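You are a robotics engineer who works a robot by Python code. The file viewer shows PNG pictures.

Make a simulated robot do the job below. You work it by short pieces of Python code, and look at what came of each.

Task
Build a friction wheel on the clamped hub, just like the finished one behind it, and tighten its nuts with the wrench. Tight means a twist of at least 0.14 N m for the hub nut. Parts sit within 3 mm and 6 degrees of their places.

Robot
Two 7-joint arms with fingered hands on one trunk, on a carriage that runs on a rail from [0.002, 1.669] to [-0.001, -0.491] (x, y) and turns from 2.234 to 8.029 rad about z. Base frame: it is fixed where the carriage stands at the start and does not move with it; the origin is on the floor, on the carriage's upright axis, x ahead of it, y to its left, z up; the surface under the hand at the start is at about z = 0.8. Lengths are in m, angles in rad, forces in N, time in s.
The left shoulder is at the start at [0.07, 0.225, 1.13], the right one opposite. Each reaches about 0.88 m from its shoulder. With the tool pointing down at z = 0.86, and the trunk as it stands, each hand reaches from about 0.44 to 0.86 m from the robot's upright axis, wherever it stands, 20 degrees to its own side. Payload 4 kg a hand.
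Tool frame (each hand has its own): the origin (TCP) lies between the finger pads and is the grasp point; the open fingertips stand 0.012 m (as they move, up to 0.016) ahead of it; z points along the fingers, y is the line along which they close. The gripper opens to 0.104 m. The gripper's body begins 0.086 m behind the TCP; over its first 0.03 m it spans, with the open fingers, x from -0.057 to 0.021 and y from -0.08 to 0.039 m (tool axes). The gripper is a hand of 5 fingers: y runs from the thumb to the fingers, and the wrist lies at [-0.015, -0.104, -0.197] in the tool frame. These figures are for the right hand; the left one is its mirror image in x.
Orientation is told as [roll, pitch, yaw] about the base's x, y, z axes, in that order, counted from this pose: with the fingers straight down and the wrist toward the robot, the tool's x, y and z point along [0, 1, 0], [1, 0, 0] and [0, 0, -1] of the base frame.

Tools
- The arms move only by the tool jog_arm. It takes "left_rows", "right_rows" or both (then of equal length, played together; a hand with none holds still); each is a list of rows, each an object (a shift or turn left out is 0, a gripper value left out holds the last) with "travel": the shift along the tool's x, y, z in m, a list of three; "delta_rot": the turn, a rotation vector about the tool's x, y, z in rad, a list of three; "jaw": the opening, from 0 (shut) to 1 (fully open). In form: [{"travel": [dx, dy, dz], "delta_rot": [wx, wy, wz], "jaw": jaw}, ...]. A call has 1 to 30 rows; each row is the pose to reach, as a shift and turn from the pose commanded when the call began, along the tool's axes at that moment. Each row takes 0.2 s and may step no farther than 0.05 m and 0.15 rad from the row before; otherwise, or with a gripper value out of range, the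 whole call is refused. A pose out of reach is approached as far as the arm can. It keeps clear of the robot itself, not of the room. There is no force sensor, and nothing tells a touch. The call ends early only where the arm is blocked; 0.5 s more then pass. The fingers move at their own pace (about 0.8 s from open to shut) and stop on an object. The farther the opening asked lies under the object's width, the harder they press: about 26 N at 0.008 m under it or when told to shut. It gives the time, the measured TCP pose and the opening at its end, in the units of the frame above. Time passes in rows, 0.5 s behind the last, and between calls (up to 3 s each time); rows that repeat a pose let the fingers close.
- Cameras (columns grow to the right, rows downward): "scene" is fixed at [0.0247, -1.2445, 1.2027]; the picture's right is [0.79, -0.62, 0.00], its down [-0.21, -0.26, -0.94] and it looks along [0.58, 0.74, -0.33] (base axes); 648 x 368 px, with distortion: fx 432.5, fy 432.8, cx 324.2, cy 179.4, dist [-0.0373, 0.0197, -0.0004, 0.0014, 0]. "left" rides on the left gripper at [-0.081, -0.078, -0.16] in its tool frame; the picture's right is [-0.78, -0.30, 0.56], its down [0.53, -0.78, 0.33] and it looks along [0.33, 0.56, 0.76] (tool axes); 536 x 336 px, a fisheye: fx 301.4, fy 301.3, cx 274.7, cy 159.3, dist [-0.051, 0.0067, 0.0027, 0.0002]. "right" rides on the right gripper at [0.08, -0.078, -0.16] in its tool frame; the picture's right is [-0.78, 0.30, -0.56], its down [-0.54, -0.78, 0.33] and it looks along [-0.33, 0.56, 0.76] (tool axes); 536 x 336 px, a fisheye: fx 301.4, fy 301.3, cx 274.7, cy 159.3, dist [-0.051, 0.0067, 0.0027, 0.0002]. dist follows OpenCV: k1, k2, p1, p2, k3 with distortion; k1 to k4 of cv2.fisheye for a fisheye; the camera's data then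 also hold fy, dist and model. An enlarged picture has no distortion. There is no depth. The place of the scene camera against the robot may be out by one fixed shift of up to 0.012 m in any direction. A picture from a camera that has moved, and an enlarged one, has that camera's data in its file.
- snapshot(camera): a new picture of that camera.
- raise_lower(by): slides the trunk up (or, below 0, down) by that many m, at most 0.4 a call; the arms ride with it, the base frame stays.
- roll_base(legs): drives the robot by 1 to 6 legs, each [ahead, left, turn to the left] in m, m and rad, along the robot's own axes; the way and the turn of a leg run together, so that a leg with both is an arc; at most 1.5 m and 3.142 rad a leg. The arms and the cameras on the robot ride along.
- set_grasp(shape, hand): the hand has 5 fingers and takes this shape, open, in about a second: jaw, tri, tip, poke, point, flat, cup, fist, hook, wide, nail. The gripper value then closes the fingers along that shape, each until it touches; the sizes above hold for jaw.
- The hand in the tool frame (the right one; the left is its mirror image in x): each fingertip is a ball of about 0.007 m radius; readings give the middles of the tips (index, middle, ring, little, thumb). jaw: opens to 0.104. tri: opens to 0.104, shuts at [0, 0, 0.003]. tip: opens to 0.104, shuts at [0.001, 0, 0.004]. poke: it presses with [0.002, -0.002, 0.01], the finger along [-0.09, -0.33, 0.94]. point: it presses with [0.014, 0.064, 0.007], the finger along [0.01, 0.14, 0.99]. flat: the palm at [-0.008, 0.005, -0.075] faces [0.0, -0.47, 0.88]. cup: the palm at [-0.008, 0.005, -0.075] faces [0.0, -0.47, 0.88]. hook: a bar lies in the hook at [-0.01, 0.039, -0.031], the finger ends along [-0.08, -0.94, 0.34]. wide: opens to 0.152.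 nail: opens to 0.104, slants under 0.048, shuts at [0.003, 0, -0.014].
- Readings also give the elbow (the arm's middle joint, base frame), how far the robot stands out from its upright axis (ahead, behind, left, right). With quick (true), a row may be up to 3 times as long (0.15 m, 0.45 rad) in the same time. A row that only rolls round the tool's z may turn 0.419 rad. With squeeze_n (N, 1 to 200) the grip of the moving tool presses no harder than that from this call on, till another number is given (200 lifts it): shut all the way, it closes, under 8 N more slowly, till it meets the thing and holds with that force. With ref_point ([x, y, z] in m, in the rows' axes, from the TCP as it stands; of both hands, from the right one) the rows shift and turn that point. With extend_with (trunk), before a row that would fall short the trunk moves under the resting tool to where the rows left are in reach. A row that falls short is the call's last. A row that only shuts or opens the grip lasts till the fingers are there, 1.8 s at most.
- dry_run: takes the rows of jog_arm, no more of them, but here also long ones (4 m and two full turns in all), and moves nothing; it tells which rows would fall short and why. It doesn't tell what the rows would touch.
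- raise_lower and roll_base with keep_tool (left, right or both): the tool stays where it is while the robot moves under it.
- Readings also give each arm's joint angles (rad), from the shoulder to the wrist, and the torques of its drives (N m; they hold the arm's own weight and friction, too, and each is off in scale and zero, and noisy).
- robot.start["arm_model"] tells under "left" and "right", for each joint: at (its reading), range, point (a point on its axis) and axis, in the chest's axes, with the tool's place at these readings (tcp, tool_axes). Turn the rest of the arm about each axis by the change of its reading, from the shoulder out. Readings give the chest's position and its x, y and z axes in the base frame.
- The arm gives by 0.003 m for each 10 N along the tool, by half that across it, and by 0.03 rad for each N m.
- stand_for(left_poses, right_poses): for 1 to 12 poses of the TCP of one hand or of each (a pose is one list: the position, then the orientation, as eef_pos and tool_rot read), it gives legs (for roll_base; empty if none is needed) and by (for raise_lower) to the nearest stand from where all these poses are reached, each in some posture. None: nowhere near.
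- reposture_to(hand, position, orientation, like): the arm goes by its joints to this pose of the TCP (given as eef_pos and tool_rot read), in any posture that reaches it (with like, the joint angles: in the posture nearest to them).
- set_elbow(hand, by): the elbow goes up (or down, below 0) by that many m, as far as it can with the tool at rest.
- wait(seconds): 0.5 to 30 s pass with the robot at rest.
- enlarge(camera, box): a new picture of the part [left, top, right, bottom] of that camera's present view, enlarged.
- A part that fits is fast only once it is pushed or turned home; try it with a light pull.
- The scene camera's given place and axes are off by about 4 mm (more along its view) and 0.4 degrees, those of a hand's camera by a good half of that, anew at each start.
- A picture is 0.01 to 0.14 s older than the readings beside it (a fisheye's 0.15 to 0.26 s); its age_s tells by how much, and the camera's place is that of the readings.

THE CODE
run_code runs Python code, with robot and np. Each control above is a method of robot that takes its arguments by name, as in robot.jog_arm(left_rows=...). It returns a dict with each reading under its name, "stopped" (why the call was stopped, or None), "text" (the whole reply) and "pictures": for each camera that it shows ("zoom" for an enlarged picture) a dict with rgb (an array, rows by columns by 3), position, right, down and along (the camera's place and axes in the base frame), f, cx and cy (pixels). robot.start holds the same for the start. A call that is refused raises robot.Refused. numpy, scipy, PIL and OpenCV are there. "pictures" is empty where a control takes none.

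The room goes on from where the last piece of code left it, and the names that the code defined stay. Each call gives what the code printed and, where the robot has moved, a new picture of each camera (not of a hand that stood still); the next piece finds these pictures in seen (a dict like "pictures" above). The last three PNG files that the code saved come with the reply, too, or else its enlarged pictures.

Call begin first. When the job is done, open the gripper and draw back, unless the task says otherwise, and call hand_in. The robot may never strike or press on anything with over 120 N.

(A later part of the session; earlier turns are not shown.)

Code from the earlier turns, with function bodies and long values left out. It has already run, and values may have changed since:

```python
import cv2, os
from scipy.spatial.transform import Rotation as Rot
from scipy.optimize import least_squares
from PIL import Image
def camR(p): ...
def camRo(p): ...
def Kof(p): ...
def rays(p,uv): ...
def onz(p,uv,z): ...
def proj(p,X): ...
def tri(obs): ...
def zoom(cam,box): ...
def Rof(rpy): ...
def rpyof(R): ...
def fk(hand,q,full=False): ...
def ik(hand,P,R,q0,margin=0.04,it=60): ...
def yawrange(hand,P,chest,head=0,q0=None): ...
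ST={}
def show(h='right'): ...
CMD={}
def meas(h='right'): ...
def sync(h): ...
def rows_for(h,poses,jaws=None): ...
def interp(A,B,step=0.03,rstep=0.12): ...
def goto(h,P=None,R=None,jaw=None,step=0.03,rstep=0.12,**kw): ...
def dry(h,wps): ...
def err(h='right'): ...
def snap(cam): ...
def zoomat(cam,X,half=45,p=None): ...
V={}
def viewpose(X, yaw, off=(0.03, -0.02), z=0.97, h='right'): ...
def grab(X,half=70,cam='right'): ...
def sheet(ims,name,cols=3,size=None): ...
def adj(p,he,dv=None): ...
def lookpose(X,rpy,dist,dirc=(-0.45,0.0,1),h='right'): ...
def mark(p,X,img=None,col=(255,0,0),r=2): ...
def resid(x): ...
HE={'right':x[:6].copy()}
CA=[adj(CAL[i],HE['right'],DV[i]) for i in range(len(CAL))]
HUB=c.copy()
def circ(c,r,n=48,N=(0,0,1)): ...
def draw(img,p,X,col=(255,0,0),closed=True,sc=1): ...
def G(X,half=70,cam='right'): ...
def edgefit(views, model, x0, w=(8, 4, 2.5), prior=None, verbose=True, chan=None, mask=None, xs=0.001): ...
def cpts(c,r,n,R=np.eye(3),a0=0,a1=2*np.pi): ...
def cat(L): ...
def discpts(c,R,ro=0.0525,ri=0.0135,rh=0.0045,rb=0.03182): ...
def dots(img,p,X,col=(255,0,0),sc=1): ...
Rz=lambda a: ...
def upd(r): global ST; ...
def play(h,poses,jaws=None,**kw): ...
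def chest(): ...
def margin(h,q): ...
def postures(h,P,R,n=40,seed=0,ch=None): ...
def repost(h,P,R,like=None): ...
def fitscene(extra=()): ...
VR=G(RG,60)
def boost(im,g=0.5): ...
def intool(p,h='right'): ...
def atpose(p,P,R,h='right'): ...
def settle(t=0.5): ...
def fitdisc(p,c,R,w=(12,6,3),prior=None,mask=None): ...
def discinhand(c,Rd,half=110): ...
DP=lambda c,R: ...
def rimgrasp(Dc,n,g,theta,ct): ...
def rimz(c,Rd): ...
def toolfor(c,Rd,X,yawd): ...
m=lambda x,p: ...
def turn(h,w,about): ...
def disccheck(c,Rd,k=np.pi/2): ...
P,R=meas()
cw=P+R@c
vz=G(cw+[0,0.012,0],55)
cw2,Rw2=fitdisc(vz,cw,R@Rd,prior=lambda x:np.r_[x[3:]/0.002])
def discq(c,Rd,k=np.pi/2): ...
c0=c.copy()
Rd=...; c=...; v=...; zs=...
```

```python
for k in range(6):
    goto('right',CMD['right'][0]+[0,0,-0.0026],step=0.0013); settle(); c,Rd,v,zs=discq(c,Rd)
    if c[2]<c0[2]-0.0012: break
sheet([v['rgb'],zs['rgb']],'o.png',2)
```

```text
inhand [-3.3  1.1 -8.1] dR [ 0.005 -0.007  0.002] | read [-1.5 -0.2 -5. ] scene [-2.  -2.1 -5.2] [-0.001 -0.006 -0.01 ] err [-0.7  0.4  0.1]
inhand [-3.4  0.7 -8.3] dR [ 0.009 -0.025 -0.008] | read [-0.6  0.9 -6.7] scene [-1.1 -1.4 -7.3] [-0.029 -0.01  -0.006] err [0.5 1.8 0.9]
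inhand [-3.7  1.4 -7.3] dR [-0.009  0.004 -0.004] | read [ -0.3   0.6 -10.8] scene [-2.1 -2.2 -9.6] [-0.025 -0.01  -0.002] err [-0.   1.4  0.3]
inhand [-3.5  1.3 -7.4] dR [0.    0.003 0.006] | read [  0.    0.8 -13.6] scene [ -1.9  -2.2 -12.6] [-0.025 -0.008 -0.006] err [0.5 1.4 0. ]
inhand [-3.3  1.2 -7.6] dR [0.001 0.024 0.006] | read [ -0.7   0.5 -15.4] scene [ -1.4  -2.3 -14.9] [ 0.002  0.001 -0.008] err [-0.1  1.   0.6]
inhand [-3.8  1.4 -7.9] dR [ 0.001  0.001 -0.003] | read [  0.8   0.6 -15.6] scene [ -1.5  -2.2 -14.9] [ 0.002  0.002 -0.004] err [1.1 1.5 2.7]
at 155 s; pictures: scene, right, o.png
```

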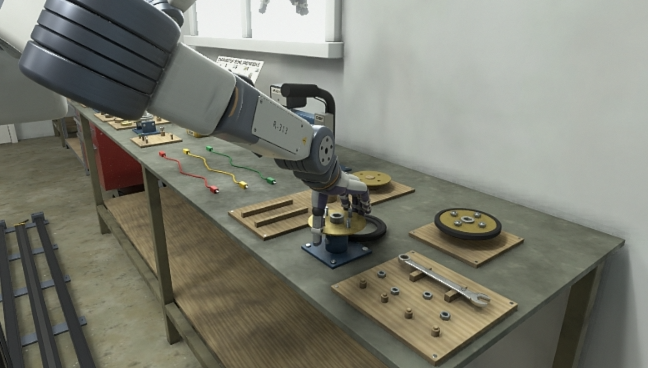

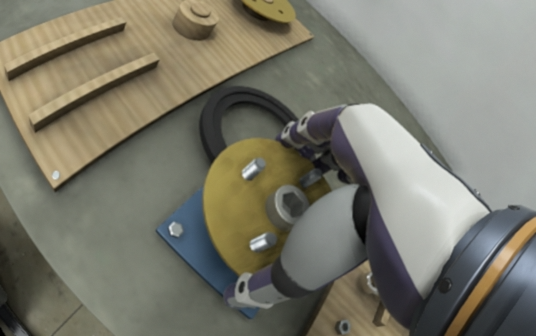

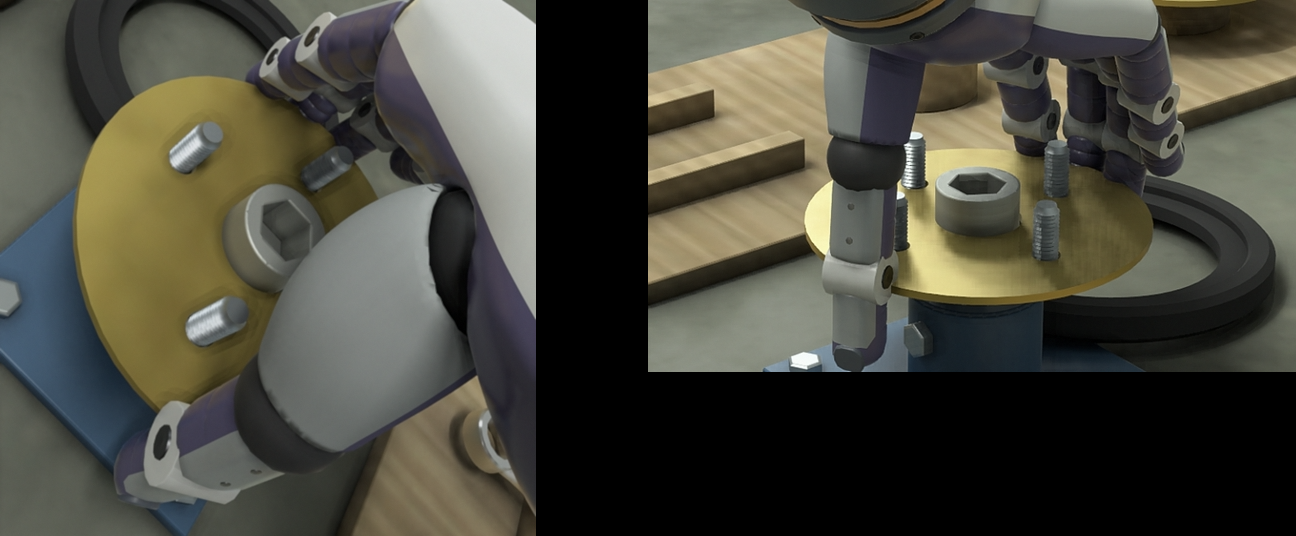

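```python
goto('right',CMD['right'][0]+[0,0,0.001]); goto('right',jaw=0.74); goto('right',jaw=0.88)
goto('right',CMD['right'][0]+[0,0,0.10],step=0.015)
MOD=np.array([0.71,-0.81,0.85])
print(tri([(adj(V['r0m'],HE['right']),(301,263)),(adj(zoom('scene',[420,195,520,252]),HE['scene']),(308,155))]))
MOD=tri([(adj(V['r0m'],HE['right']),(301,263)),(adj(zoom('scene',[420,195,520,252]),HE['scene']),(308,155))])[0]
wps=[lookpose(MOD,[0,-0.55,0],0.27),lookpose(MOD,[0,0,-0.3],0.25)]
print(wps[0][0],wps[1][0],dry('right',wps))
VM=[]
for P,R in wps:
    goto('right',P,R); settle(1); VM.append(G(MOD,85))
zM=adj(zoomat('scene',MOD,54),HE['scene']); zS=adj(zoomat('scene',HUB,54),HE['scene'])
sheet([cv2.resize(VM[0]['rgb'],None,fx=1.5,fy=1.5),cv2.resize(VM[1]['rgb'],None,fx=1.5,fy=1.5),zM['rgb'],zS['rgb']],'o.png',2)
```

```text
(array([ 0.7284, -0.8063,  0.8404]), [0.0005, 0.0005])
[ 0.6591 -0.8915  0.9025] [ 0.6853 -0.8817  0.9111] every row is in reach
right fingertips at the last pose, as now bent (base frame): [[0.756, -0.897, 0.917], [0.752, -0.914, 0.916], [0.748, -0.93, 0.92], [0.736, -0.942, 0.938], [0.613, -0.859, 0.918]]
at 166 s; pictures: scene, right, o.png
```

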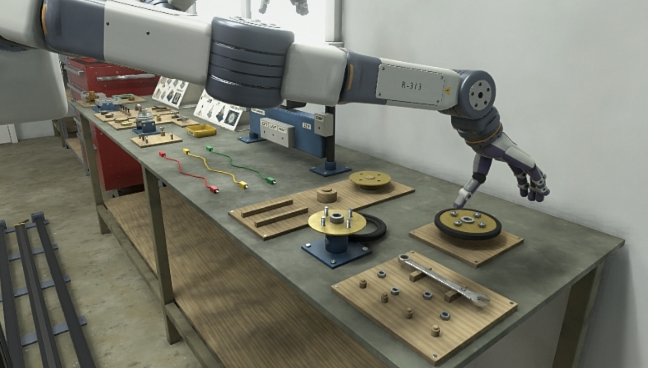

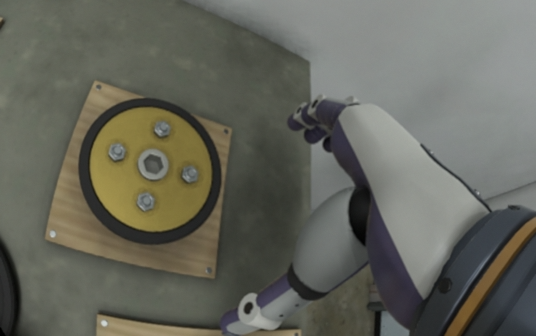

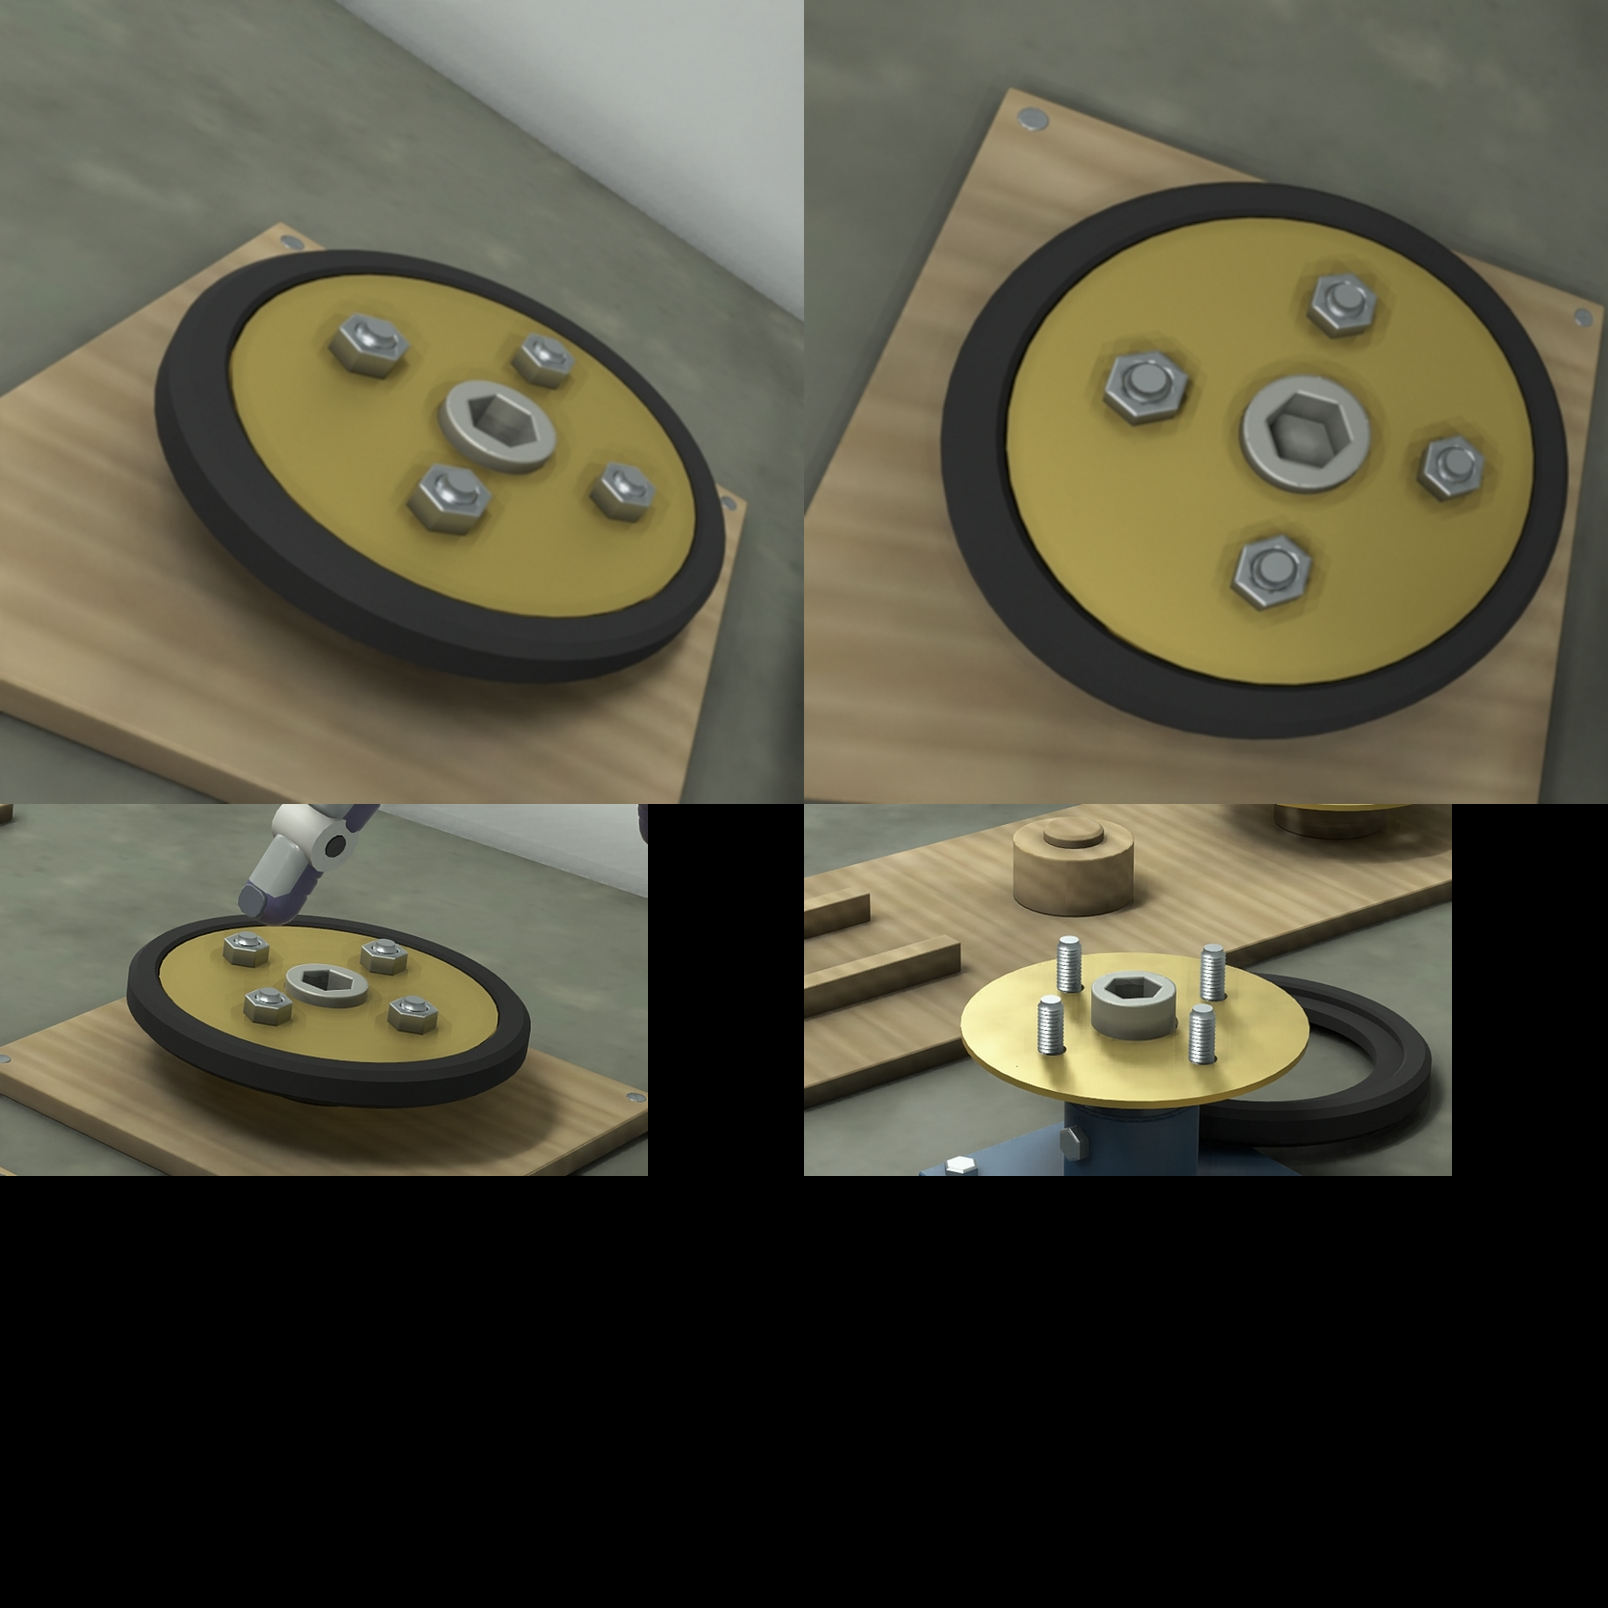

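```python
f15=lambda u,v:((np.array([u,v])+0.5)/1.5-0.5)
def f2(u,v): return f15(u-804,v)
st=[tri([(VM[0],f15(*a)),(VM[1],f2(*b)),(zM,(c_[0],c_[1]-804))]) for a,b,c_ in [((378,327),(1147,379),(247,938)),((549,346),(1348,298),(385,945)),((630,477),(1459,463),(415,1000)),((461,482),(1276,569),(269,992))]]
for s_ in st: print(s_)
print('boss',tri([(VM[0],f15(500,421)),(VM[1],f2(1307,432)),(zM,(327,980-804))]))
print('nut top/bot corner D',tri([(VM[0],f15(448,513)),(zM,(262,1008-804))]))
mc=np.mean([s_[0] for s_ in st],0); print(mc)
# single-view PnP heights relative to stud tips
for p,uvs in ((VM[0],[f15(378,327),f15(549,346),f15(630,477),f15(461,482)]),(zM,[(247,134),(385,141),(415,196),(269,188)])):
    dirs=np.array([(0,1,0),(1,0,0),(0,-1,0),(-1,0,0)])*0.03182
    s=least_squares(lambda x:(proj(p,x+dirs)-np.array(uvs)).ravel(),mc,x_scale=1e-3); t=s.x; print('tips',t,abs(s.fun).max())
    im=cv2.resize(p['rgb'],None,fx=2,fy=2,interpolation=cv2.INTER_CUBIC); im=np.clip(im*1.5,0,255).astype(np.uint8)
    draw(im,p,circ(t-[0,0,0.008],0.053,96),sc=2)
    draw(im,p,circ(t-[0,0,0.009],0.0625,96),(0,255,0),sc=2); draw(im,p,circ(t-[0,0,0.017],0.0625,96),(0,255,255),sc=2)
    for d in dirs: draw(im,p,circ(t+d-[0,0,0.008],0.0075),(0,0,255),sc=2); draw(im,p,circ(t+d-[0,0,0.0015],0.0075),(255,0,255),sc=2)
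    Image.fromarray(im).save('o%d.png'%(p is zM))
```

```text
(array([ 0.7215, -0.779 ,  0.8473]), [0.0003, 0.0004, 0.0006])
(array([ 0.753 , -0.8109,  0.8473]), [0.0005, 0.0008, 0.0004])
(array([ 0.7212, -0.8427,  0.8479]), [0.0007, 0.0008, 0.0003])
(array([ 0.6891, -0.8111,  0.8481]), [0.0004, 0.0004, 0.0005])
boss (array([ 0.7209, -0.8109,  0.8431]), [0.0006, 0.0004, 0.0004])
nut top/bot corner D (array([ 0.6827, -0.8127,  0.845 ]), [0.0001, 0.0001])
[ 0.7212 -0.8109  0.8476]
tips [ 0.7236 -0.811   0.8456] 1.389260859383171
tips [ 0.722  -0.8099  0.8472] 1.2846349548566707
at 166 s; pictures: o0.png, o1.png
```

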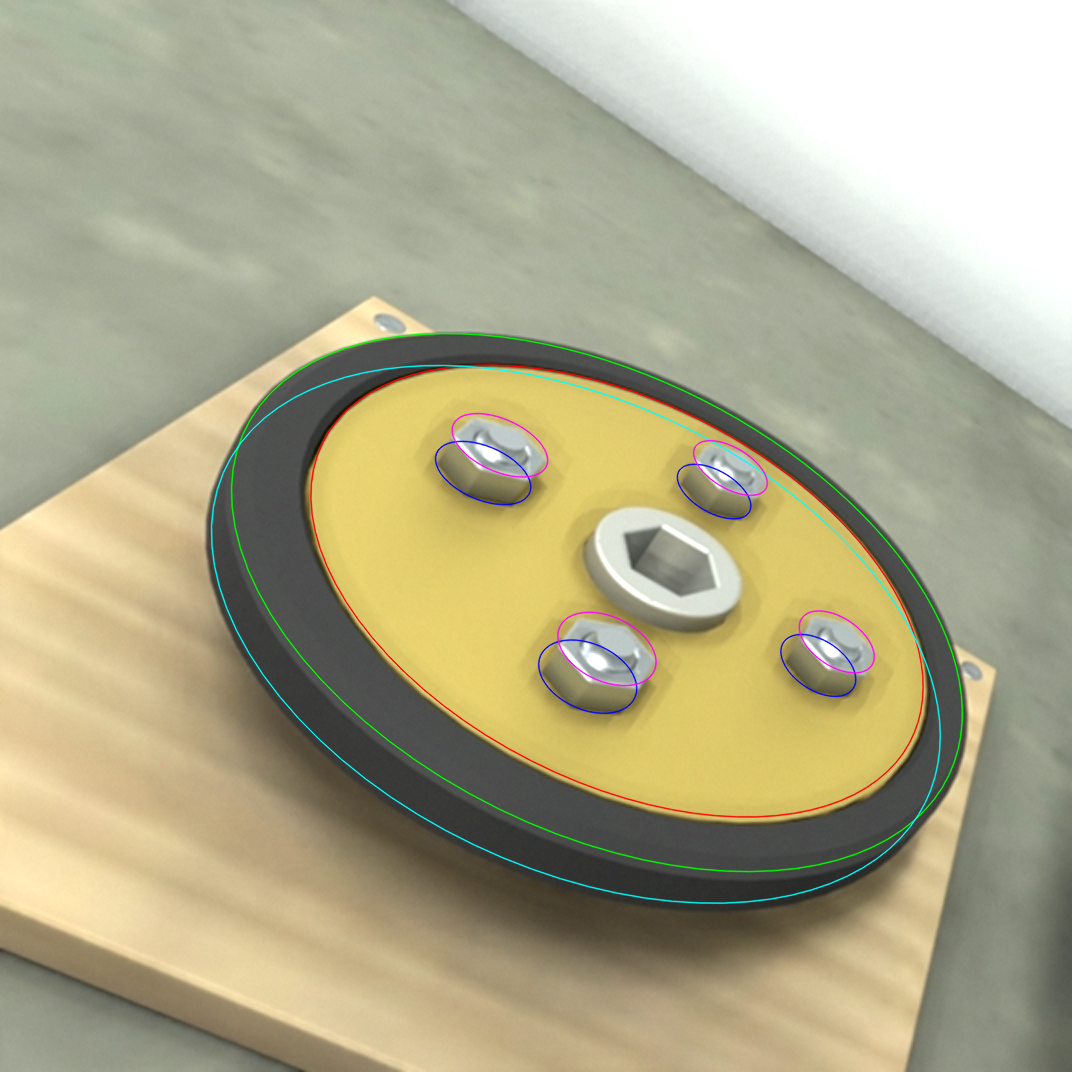

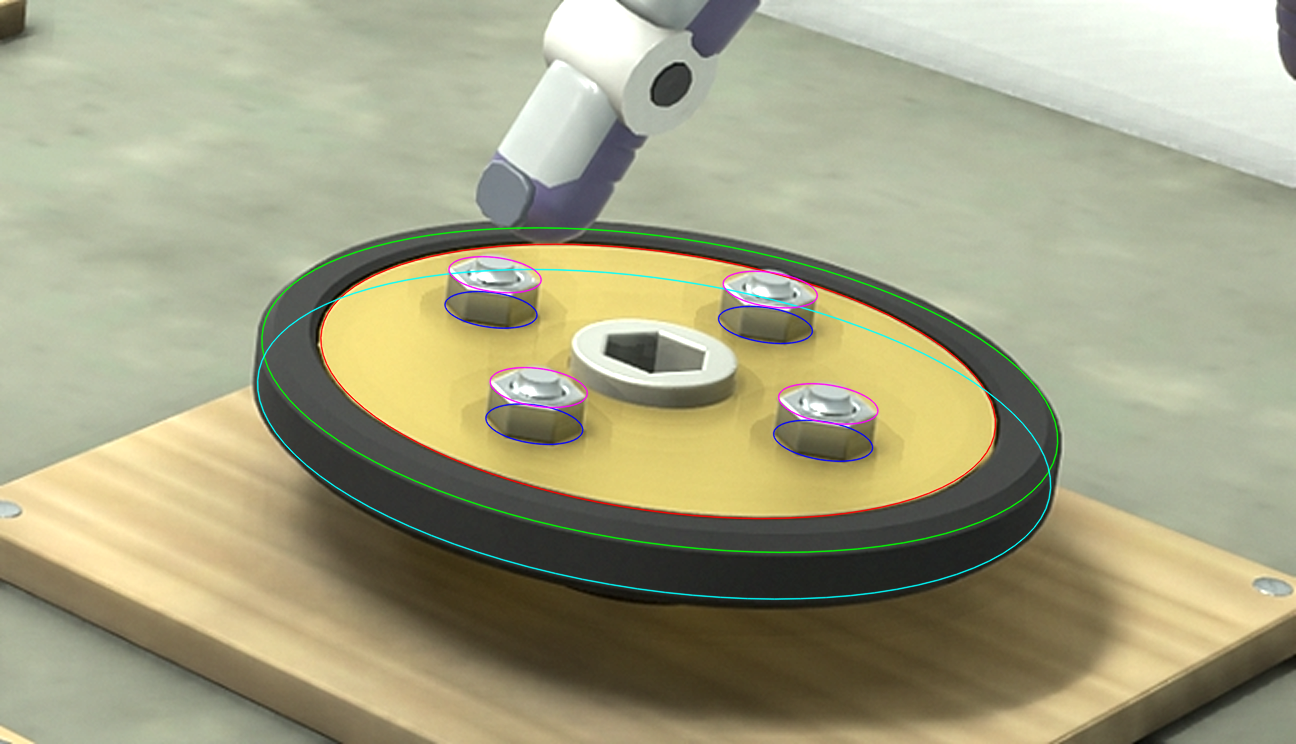

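```python
def ringpts(c,R,p,ro=0.063,ri=0.044,rr=0.054,zo=(0.002,0.010),zi=(0.003,0.009),n=100,rec=True):
    t=np.linspace(0,2*np.pi,n,endpoint=False); e=lambda t:np.c_[np.cos(t),np.sin(t),0*t]@R.T; N=R[:,2]
    out=[]
    for r,(za,zb),sg in ((ro,zo,1),(ri,zi,-1)):
        face=((p['position']-(c+r*e(t)))*e(t)).sum(1)*sg>0
        zz=np.where(face,zb,za)[:,None]
        out.append((c+r*e(t)-zz*N,c+r*e(t+0.02)-zz*N))
    if rec: out.append((c+rr*e(t),c+rr*e(t+0.02)))
    return cat(out)
Rt=lambda a,b:Rot.from_rotvec([a,b,0]).as_matrix()
views=[VR,CA[4],CA[7],CA[9],CA[3],CA[5],CA[8]]
m=lambda x,p:ringpts(x[:3],Rt(x[3],x[4]),p,x[5],x[6],x[7])
x=edgefit(views,m,[0.570,-0.645,0.816,-0.03,0.06,0.063,0.044,0.054],w=(10,6,4,3)); print(x,Rt(x[3],x[4])[:,2])
RGf=x.copy()
sheet([dots(boost(p['rgb']),p,m(x,p)[0]) for p in views[:5]+[zS]],'o.png',3)
```

```text
n 1108 med 0.6 inl 0.69
[ 0.574  -0.6483  0.8144 -0.0058  0.0528  0.0633  0.0448  0.0536] [0.0527 0.0058 0.9986]
at 166 s; pictures: o.png
```

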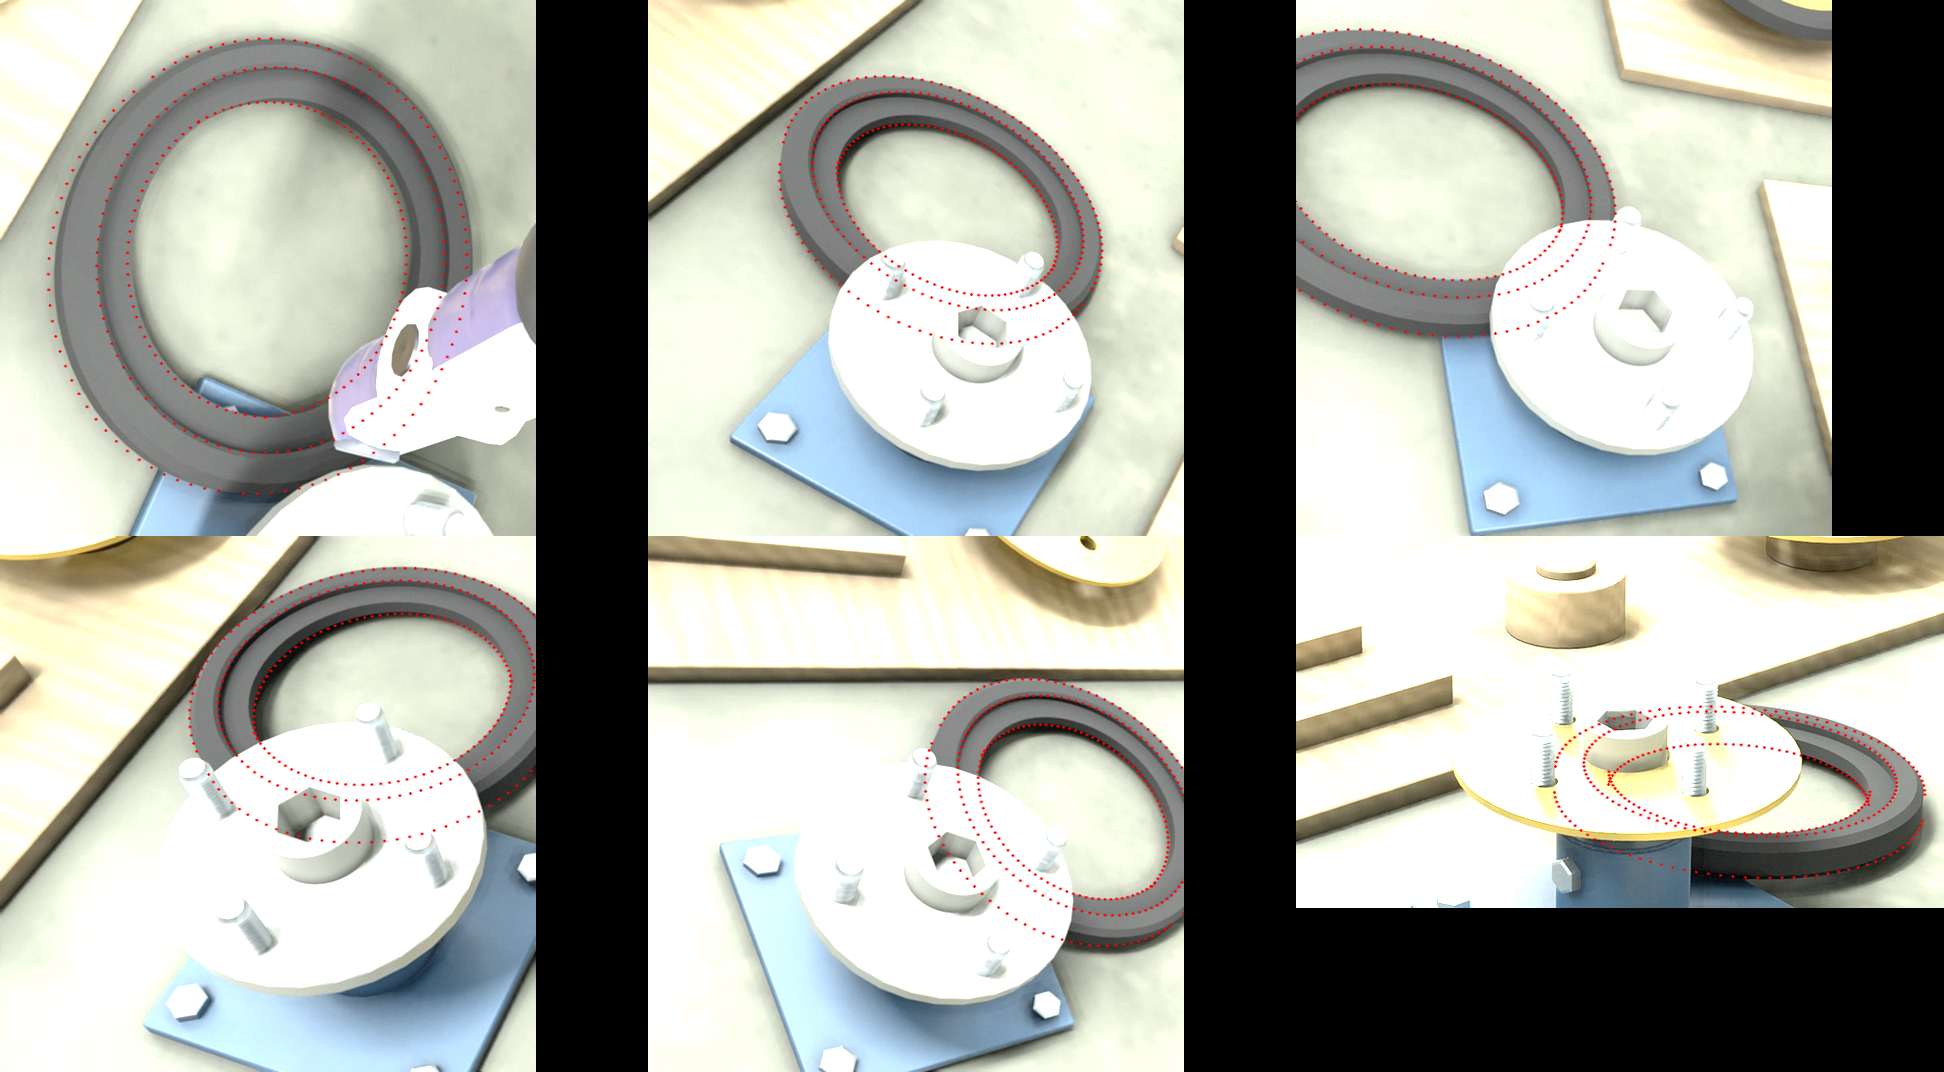

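```python
RGc=RGf[:3].copy(); RGR=Rt(RGf[3],RGf[4])
Rg=Rot.from_rotvec(np.array([-0.707,0.707,0])*0.04).as_matrix()@Rof([0,0,-np.pi/4]); print(rpyof(Rg),Rg[:,2])
Pg=RGc-Rg@np.array([-0.004,-0.001,0]); Pg[2]=0.8065
print(Pg,dry('right',[(Pg+[0.02,0.02,0.13],Rg),(Pg,Rg),(Pg+[0.03,0.02,0.01],Rg),(Pg+[0.03,0.02,0.1],Rg),(HUB+[0,0,0.03],Rg),(HUB+[0,0,-0.02],Rg)]))
goto('right',CMD['right'][0]+[0,0,0.05]); goto('right',Pg+[0.01,0.01,0.14],Rg,jaw=0.93); goto('right',Pg+[0.002,0.002,0.04],Rg,step=0.015); settle(); show(); print(err(),ST['right_fingertips'])
def fitring(p,c,R,w=(10,6,3),verbose=True):
    m=lambda x,p:ringpts(x[:3],Rot.from_rotvec(R@[x[3],x[4],0]).as_matrix()@R,p,0.0633,0.0448,0.0538,n=140)
    x=edgefit(p if isinstance(p,list) else [p],m,np.r_[c,0,0],w=w,verbose=verbose); return x[:3],Rot.from_rotvec(R@[x[3],x[4],0]).as_matrix()@R
RP=lambda c,R,p:ringpts(c,R,p,0.0633,0.0448,0.0538)[0]
P,R=meas(); v=G(RGc,115); vt=intool(v); c,Rd=fitring(vt,R.T@(RGc-P),R.T@RGR); print(c,Rd[:,2],'expected',R.T@(RGc-P),(R.T@RGR)[:,2])
sheet([dots(v['rgb'].copy(),vt,RP(c,Rd,vt)),zoomat('scene',RGc+[0,0,0.05],70)['rgb']],'o.png',2)
```

```text
[-0.04    0.     -0.7854] [-0.0283 -0.0283 -0.9992]
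[ 0.5776 -0.6462  0.8065] every row is in reach
right fingertips at the last pose, as now bent (base frame): [[0.543, -0.738, 0.863], [0.532, -0.75, 0.862], [0.521, -0.762, 0.867], [0.506, -0.768, 0.886], [0.434, -0.637, 0.864]]
right pos [0.5783, -0.645, 0.8472] rot [-0.036, 0.003, -0.781] open 0.141 q [1.14, 0.935, -1.536, 1.676, 0.618, -1.368, 1.709] t 171.4
(array([-1.2545, -0.8462,  0.7   ]), array([ 0.0049, -0.0007,  0.0044])) [[0.0065, 0.0768, -0.0091], [-0.011, 0.0778, -0.008], [-0.0277, 0.079, -0.0119], [-0.0455, 0.0731, -0.0337], [-0.0001, -0.0792, -0.01]]
n 267 med 0.57 inl 0.66
[-0.0024  0.      0.0329] [ 0.0192  0.0188 -0.9996] expected [-0.0042 -0.0006  0.033 ] [ 0.0053  0.0304 -0.9995]
at 171 s; pictures: scene, right, o.png
```

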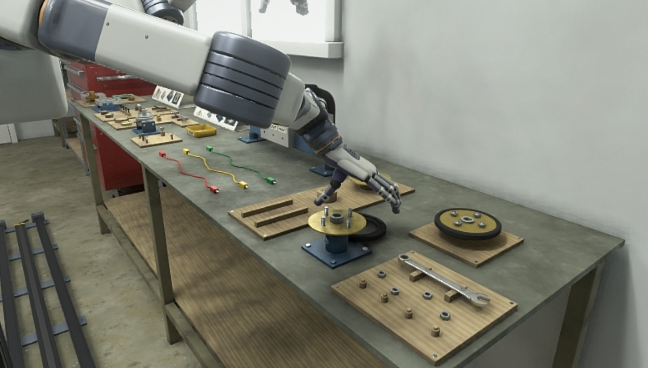

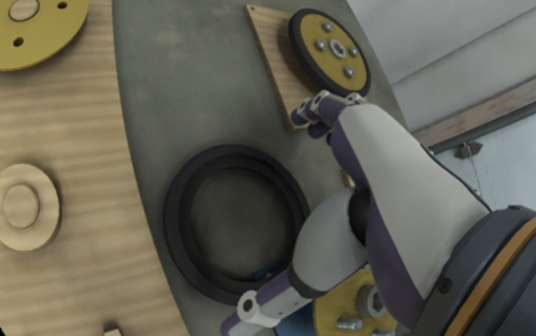

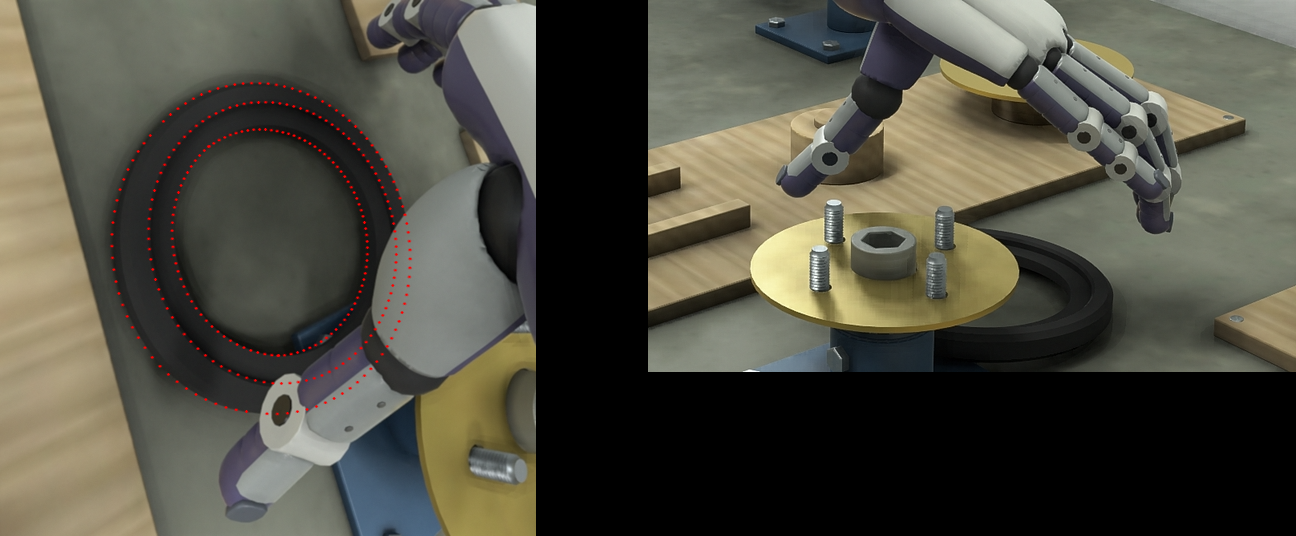

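```python
goto('right',Pg+Rg@np.array([0.001,0,0]),Rg,step=0.007); settle(); print(err())
goto('right',jaw=0.87); print(ST['right_opening'],ST['right_fingertips'])
goto('right',jaw=0.72,squeeze_n=8); settle(1); show(); print(err(),ST['right_fingertips'])
def ringinhand(c,Rd,half=125):
    P,R=meas(); v=G(P+R@c,half); c,Rd=fitring(intool(v),c,Rd); print('ring in tool',c,Rd[:,2],rimz(c,Rd)); return c,Rd,v
c,Rd,v=ringinhand(c-[0,0,0.04],Rd)
sheet([dots(v['rgb'].copy(),intool(v),RP(c,Rd,intool(v))),zoomat('scene',RGc+[0,0,0.03],70)['rgb']],'o.png',2)
```

```text
(array([-1.061 ,  0.1473,  0.34  ]), array([ 0.0049, -0.0007,  0.0044]))
0.1321 [[0.0055, 0.0728, -0.006], [-0.011, 0.0734, -0.0058], [-0.0262, 0.0734, -0.0092], [-0.0445, 0.0693, -0.0294], [-0.0002, -0.0739, -0.0068]]
right pos [0.5771, -0.6451, 0.807] rot [-0.036, 0.002, -0.78] open 0.1239 q [1.072, 0.897, -1.546, 1.607, 0.562, -1.307, 1.744] t 176.9
(array([-1.161 ,  0.3473,  0.54  ]), array([ 0.0042, -0.0014,  0.0054])) [[0.0064, 0.0668, -0.0026], [-0.0102, 0.0685, -0.0018], [-0.0285, 0.0659, -0.0036], [-0.0444, 0.0601, -0.0222], [-0.0003, -0.0683, -0.0042]]
n 232 med 0.71 inl 0.64
ring in tool [-0.003  -0.0001 -0.0073] [ 0.0226  0.0377 -0.999 ] rim top z at thumb -0.0092 index -0.0052 ring -0.0060
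at 177 s; pictures: scene, right, o.png
```

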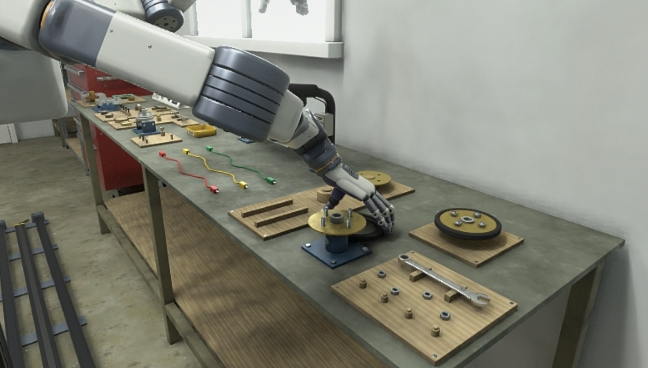

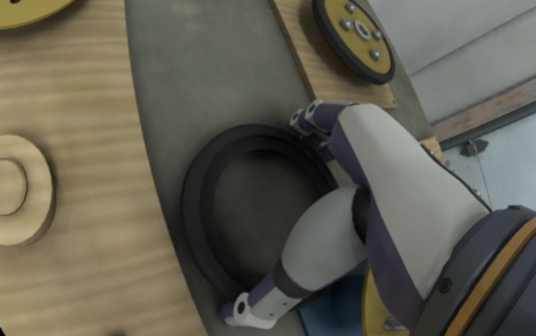

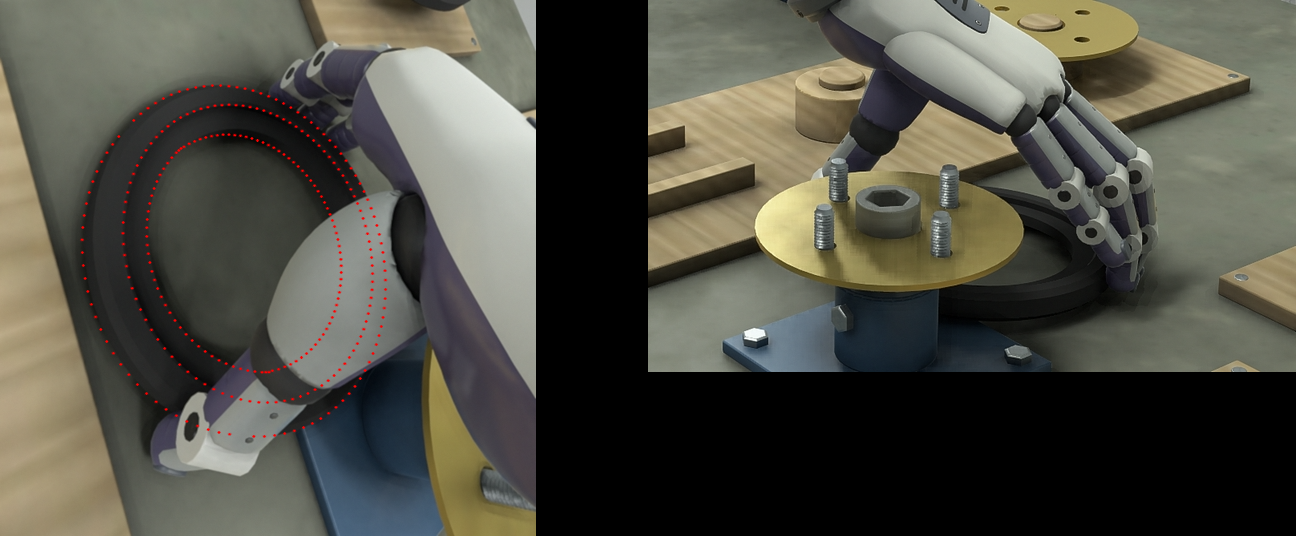

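```python
for k in range(4):
    goto('right',CMD['right'][0]+[0,0,0.0035],step=0.002); settle()
    c,Rd,v=ringinhand(c,Rd); print(ST['right_fingertips'][0],ST['right_fingertips'][4],err()[0])
    if c[2]>-0.003: break
sheet([dots(v['rgb'].copy(),intool(v),RP(c,Rd,intool(v))),zoomat('scene',RGc+[0,0,0.03],70)['rgb']],'o.png',2)
```

```text
n 233 med 0.68 inl 0.68
ring in tool [-0.003  -0.0005 -0.0065] [ 0.0513  0.0423 -0.9978] rim top z at thumb -0.0085 index -0.0039 ring -0.0056
[0.0057, 0.0669, -0.0025] [0.0, -0.0699, -0.0034] [-0.861   0.2473 -0.66  ]
n 215 med 0.65 inl 0.67
ring in tool [-0.0029  0.0005 -0.0073] [ 0.0198  0.0423 -0.9989] rim top z at thumb -0.0094 index -0.0050 ring -0.0057
[0.0056, 0.0679, -0.003] [0.0015, -0.0681, -0.0039] [-0.361   0.3473 -1.56  ]
n 202 med 0.51 inl 0.71
ring in tool [-0.0028  0.0005 -0.0073] [ 0.0251  0.0413 -0.9988] rim top z at thumb -0.0093 index -0.0049 ring -0.0058
[0.0056, 0.0679, -0.003] [0.0015, -0.0681, -0.0039] [ 0.139   0.0473 -1.06  ]
n 222 med 0.5 inl 0.73
ring in tool [-0.003   0.0006 -0.0073] [ 0.0221  0.0397 -0.999 ] rim top z at thumb -0.0093 index -0.0051 ring -0.0059
[0.0056, 0.0679, -0.003] [0.0015, -0.0681, -0.0039] [-0.361   1.5473  0.24  ]
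at 182 s; pictures: scene, right, o.png
```

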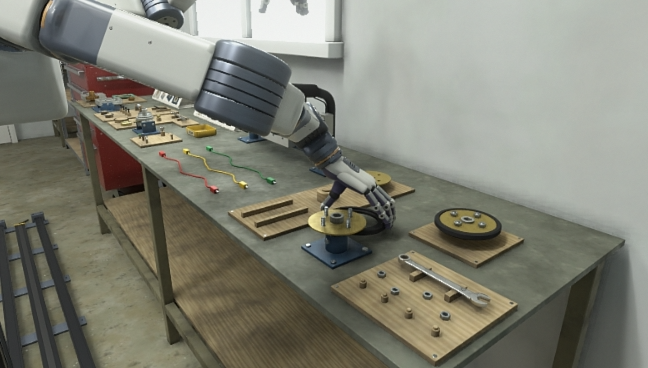

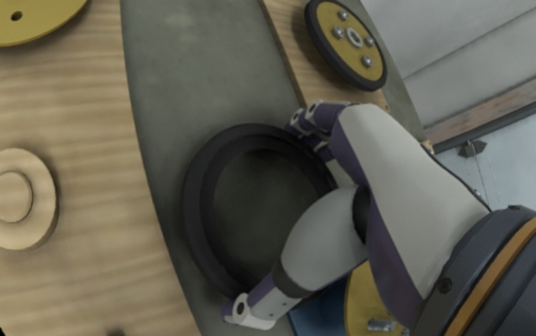

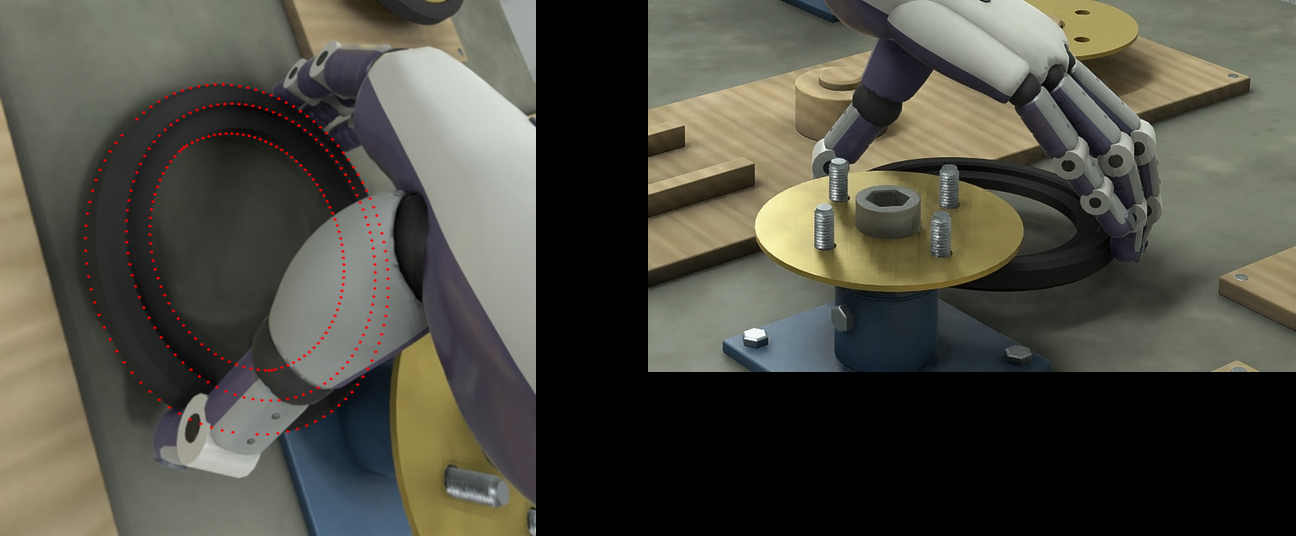

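```python
goto('right',CMD['right'][0]+[0.030,0.015,0.004],step=0.008)
goto('right',CMD['right'][0]+[0,0,0.08],step=0.012); settle(); c,Rd,v=ringinhand(c,Rd)
def level(c,Rd,X):
    R=CMD['right'][1]; nw=R@Rd[:,2]; w=np.cross(nw,[0,0,1]); R=Rot.from_rotvec(w/np.linalg.norm(w)*np.arcsin(np.linalg.norm(w))).as_matrix()@R
    return np.array(X)-R@c,R
P,R=level(c,Rd,HUB+[0,0,0.028]); goto('right',P,R,step=0.012); settle(); c,Rd,v=ringinhand(c,Rd)
P,R=level(c,Rd,HUB+[0,0,0.003]); goto('right',P,R,step=0.006); settle(1); print(err())
def ringq(c,Rd):
    c,Rd,v=ringinhand(c,Rd,115); P,R=meas(); cw,Rw=P+R@c,R@Rd; zs=adj(zoomat('scene',HUB,54),HE['scene'])
    c3,R3=fitring(zs,cw,Rw,verbose=False); c2,R2=fitring(v,cw,Rw,verbose=False)
    m=lambda x,p:cat([cpts(x+0.03182*np.array(d),0.003,16) for d in ((0,1,0),(1,0,0),(-1,0,0))]+[cpts(x+[0,0,-0.005],0.0125,40)])
    hb=edgefit([v],m,HUB,w=(6,3,2),verbose=False,prior=lambda x:(x-HUB)/0.002)
    print('read',((cw-HUB)*1000).round(1),Rw[:,2],'cam-rel',((c2-hb)*1000).round(1),'scene',((c3-HUB)*1000).round(1),R3[:,2],'err',err()[0].round(1))
    sheet([dots(dots(v['rgb'].copy(),v,RP(c2,R2,v)),v,m(hb,0)[0],(0,0,255)),dots(zs['rgb'].copy(),zs,RP(c3,R3,zs))],'o.png',2)
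    return c,Rd
c,Rd=ringq(c,Rd)
```

```text
n 277 med 0.52 inl 0.74
ring in tool [-0.003   0.0005 -0.0067] [ 0.0087  0.0341 -0.9994] rim top z at thumb -0.0085 index -0.0049 ring -0.0053
n 279 med 0.52 inl 0.76
ring in tool [-0.0032 -0.0001 -0.0063] [ 0.0236  0.0335 -0.9992] rim top z at thumb -0.0079 index -0.0044 ring -0.0052
(array([-0.5412,  1.1528, -1.7234]), array([-0.0044,  0.0022, -0.0014]))
n 251 med 0.49 inl 0.75
ring in tool [-0.0033 -0.0001 -0.0062] [ 0.0187  0.0389 -0.9991] rim top z at thumb -0.0082 index -0.0041 ring -0.0048
read [-0.6  1.1  1.3] [ 0.0025 -0.003   1.    ] cam-rel [-1.3 -4.3 -5. ] scene [-1.2  1.4  1.9] [-0.0133 -0.0299  0.9995] err [-0.5  1.2 -1.7]
at 192 s; pictures: scene, right, o.png
```

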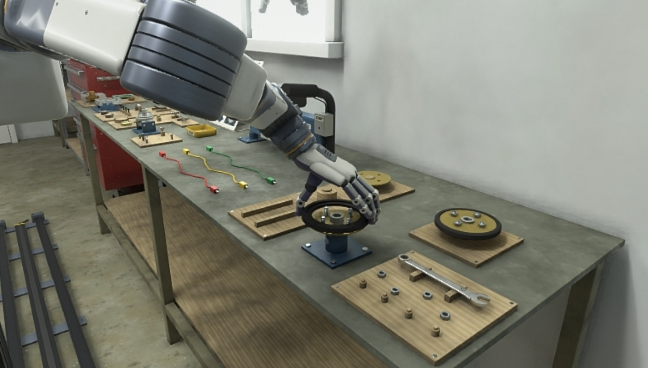

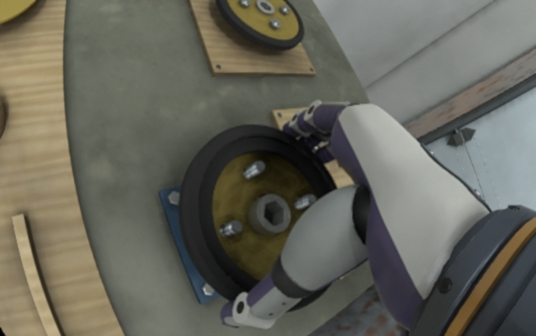

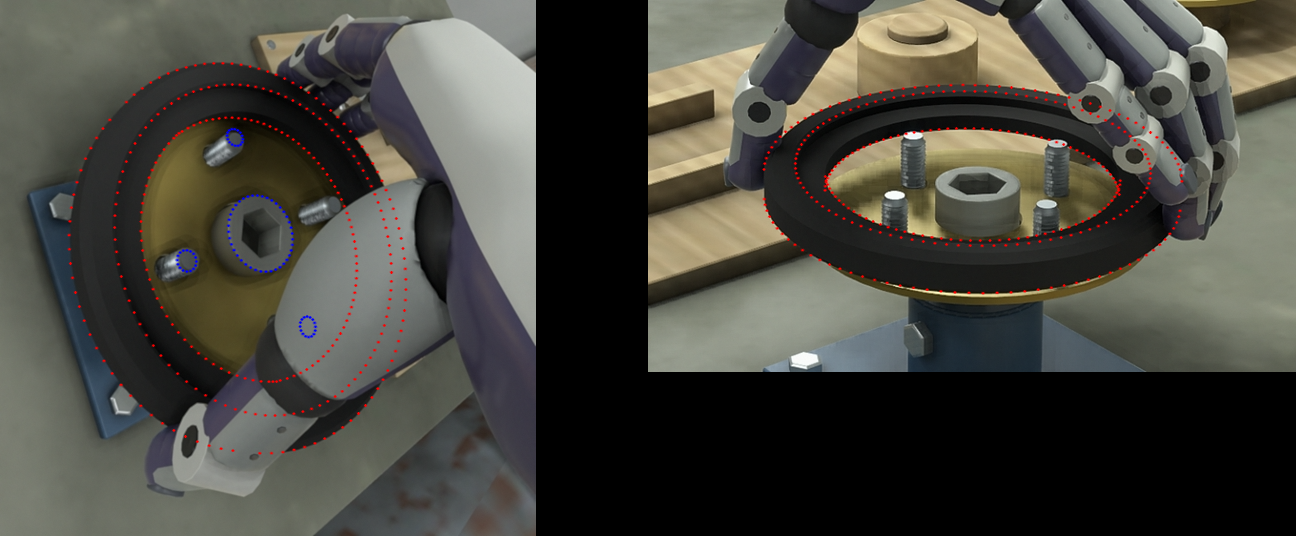

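```python
m=lambda x,p:tuple(a[:140] for a in ringpts(x[:3],Rt(x[3],x[4]),p,0.0633,0.0448,0.0538,n=140))
x=edgefit([zM],m,[0.722,-0.8099,0.8402,0,0],prior=lambda x:(x[:2]-[0.722,-0.8099])/0.0002); print('model',x,Rt(x[3],x[4])[:,2])
zs=adj(zoomat('scene',HUB,54),HE['scene'])
x=edgefit([zs],m,np.r_[HUB+[-0.001,0.001,0.002],0,0],prior=lambda x:np.r_[((x[:2]-HUB[:2])@[0.64,0.77]-0.0004)/0.0002]); print('held',(x[:3]-HUB)*1000,Rt(x[3],x[4])[:,2])
P,R=turn('right',[-0.018,0.008,0],HUB)
goto('right',P+[0.001,-0.0012,-0.004],R,step=0.002); settle(); c,Rd=ringq(c,Rd)
```

```text
n 138 med 0.25 inl 0.9
model [ 0.7252 -0.8078  0.8384  0.0139 -0.0202] [-0.0202 -0.0139  0.9997]
n 120 med 0.34 inl 0.82
held [-0.9724  1.4186  1.8406] [-0.0161 -0.0301  0.9994]
n 246 med 0.5 inl 0.68
ring in tool [-0.0032 -0.0002 -0.0063] [ 0.0155  0.0397 -0.9991] rim top z at thumb -0.0083 index -0.0041 ring -0.0047
read [ 1.5 -0.3 -2. ] [0.0023 0.0126 0.9999] cam-rel [ 0.4 -5.7 -8.4] scene [ 1.3  0.4 -2.1] [-0.0169 -0.0167  0.9997] err [ 0.6  0.8 -1. ]
at 193 s; pictures: scene, right, o.png
```

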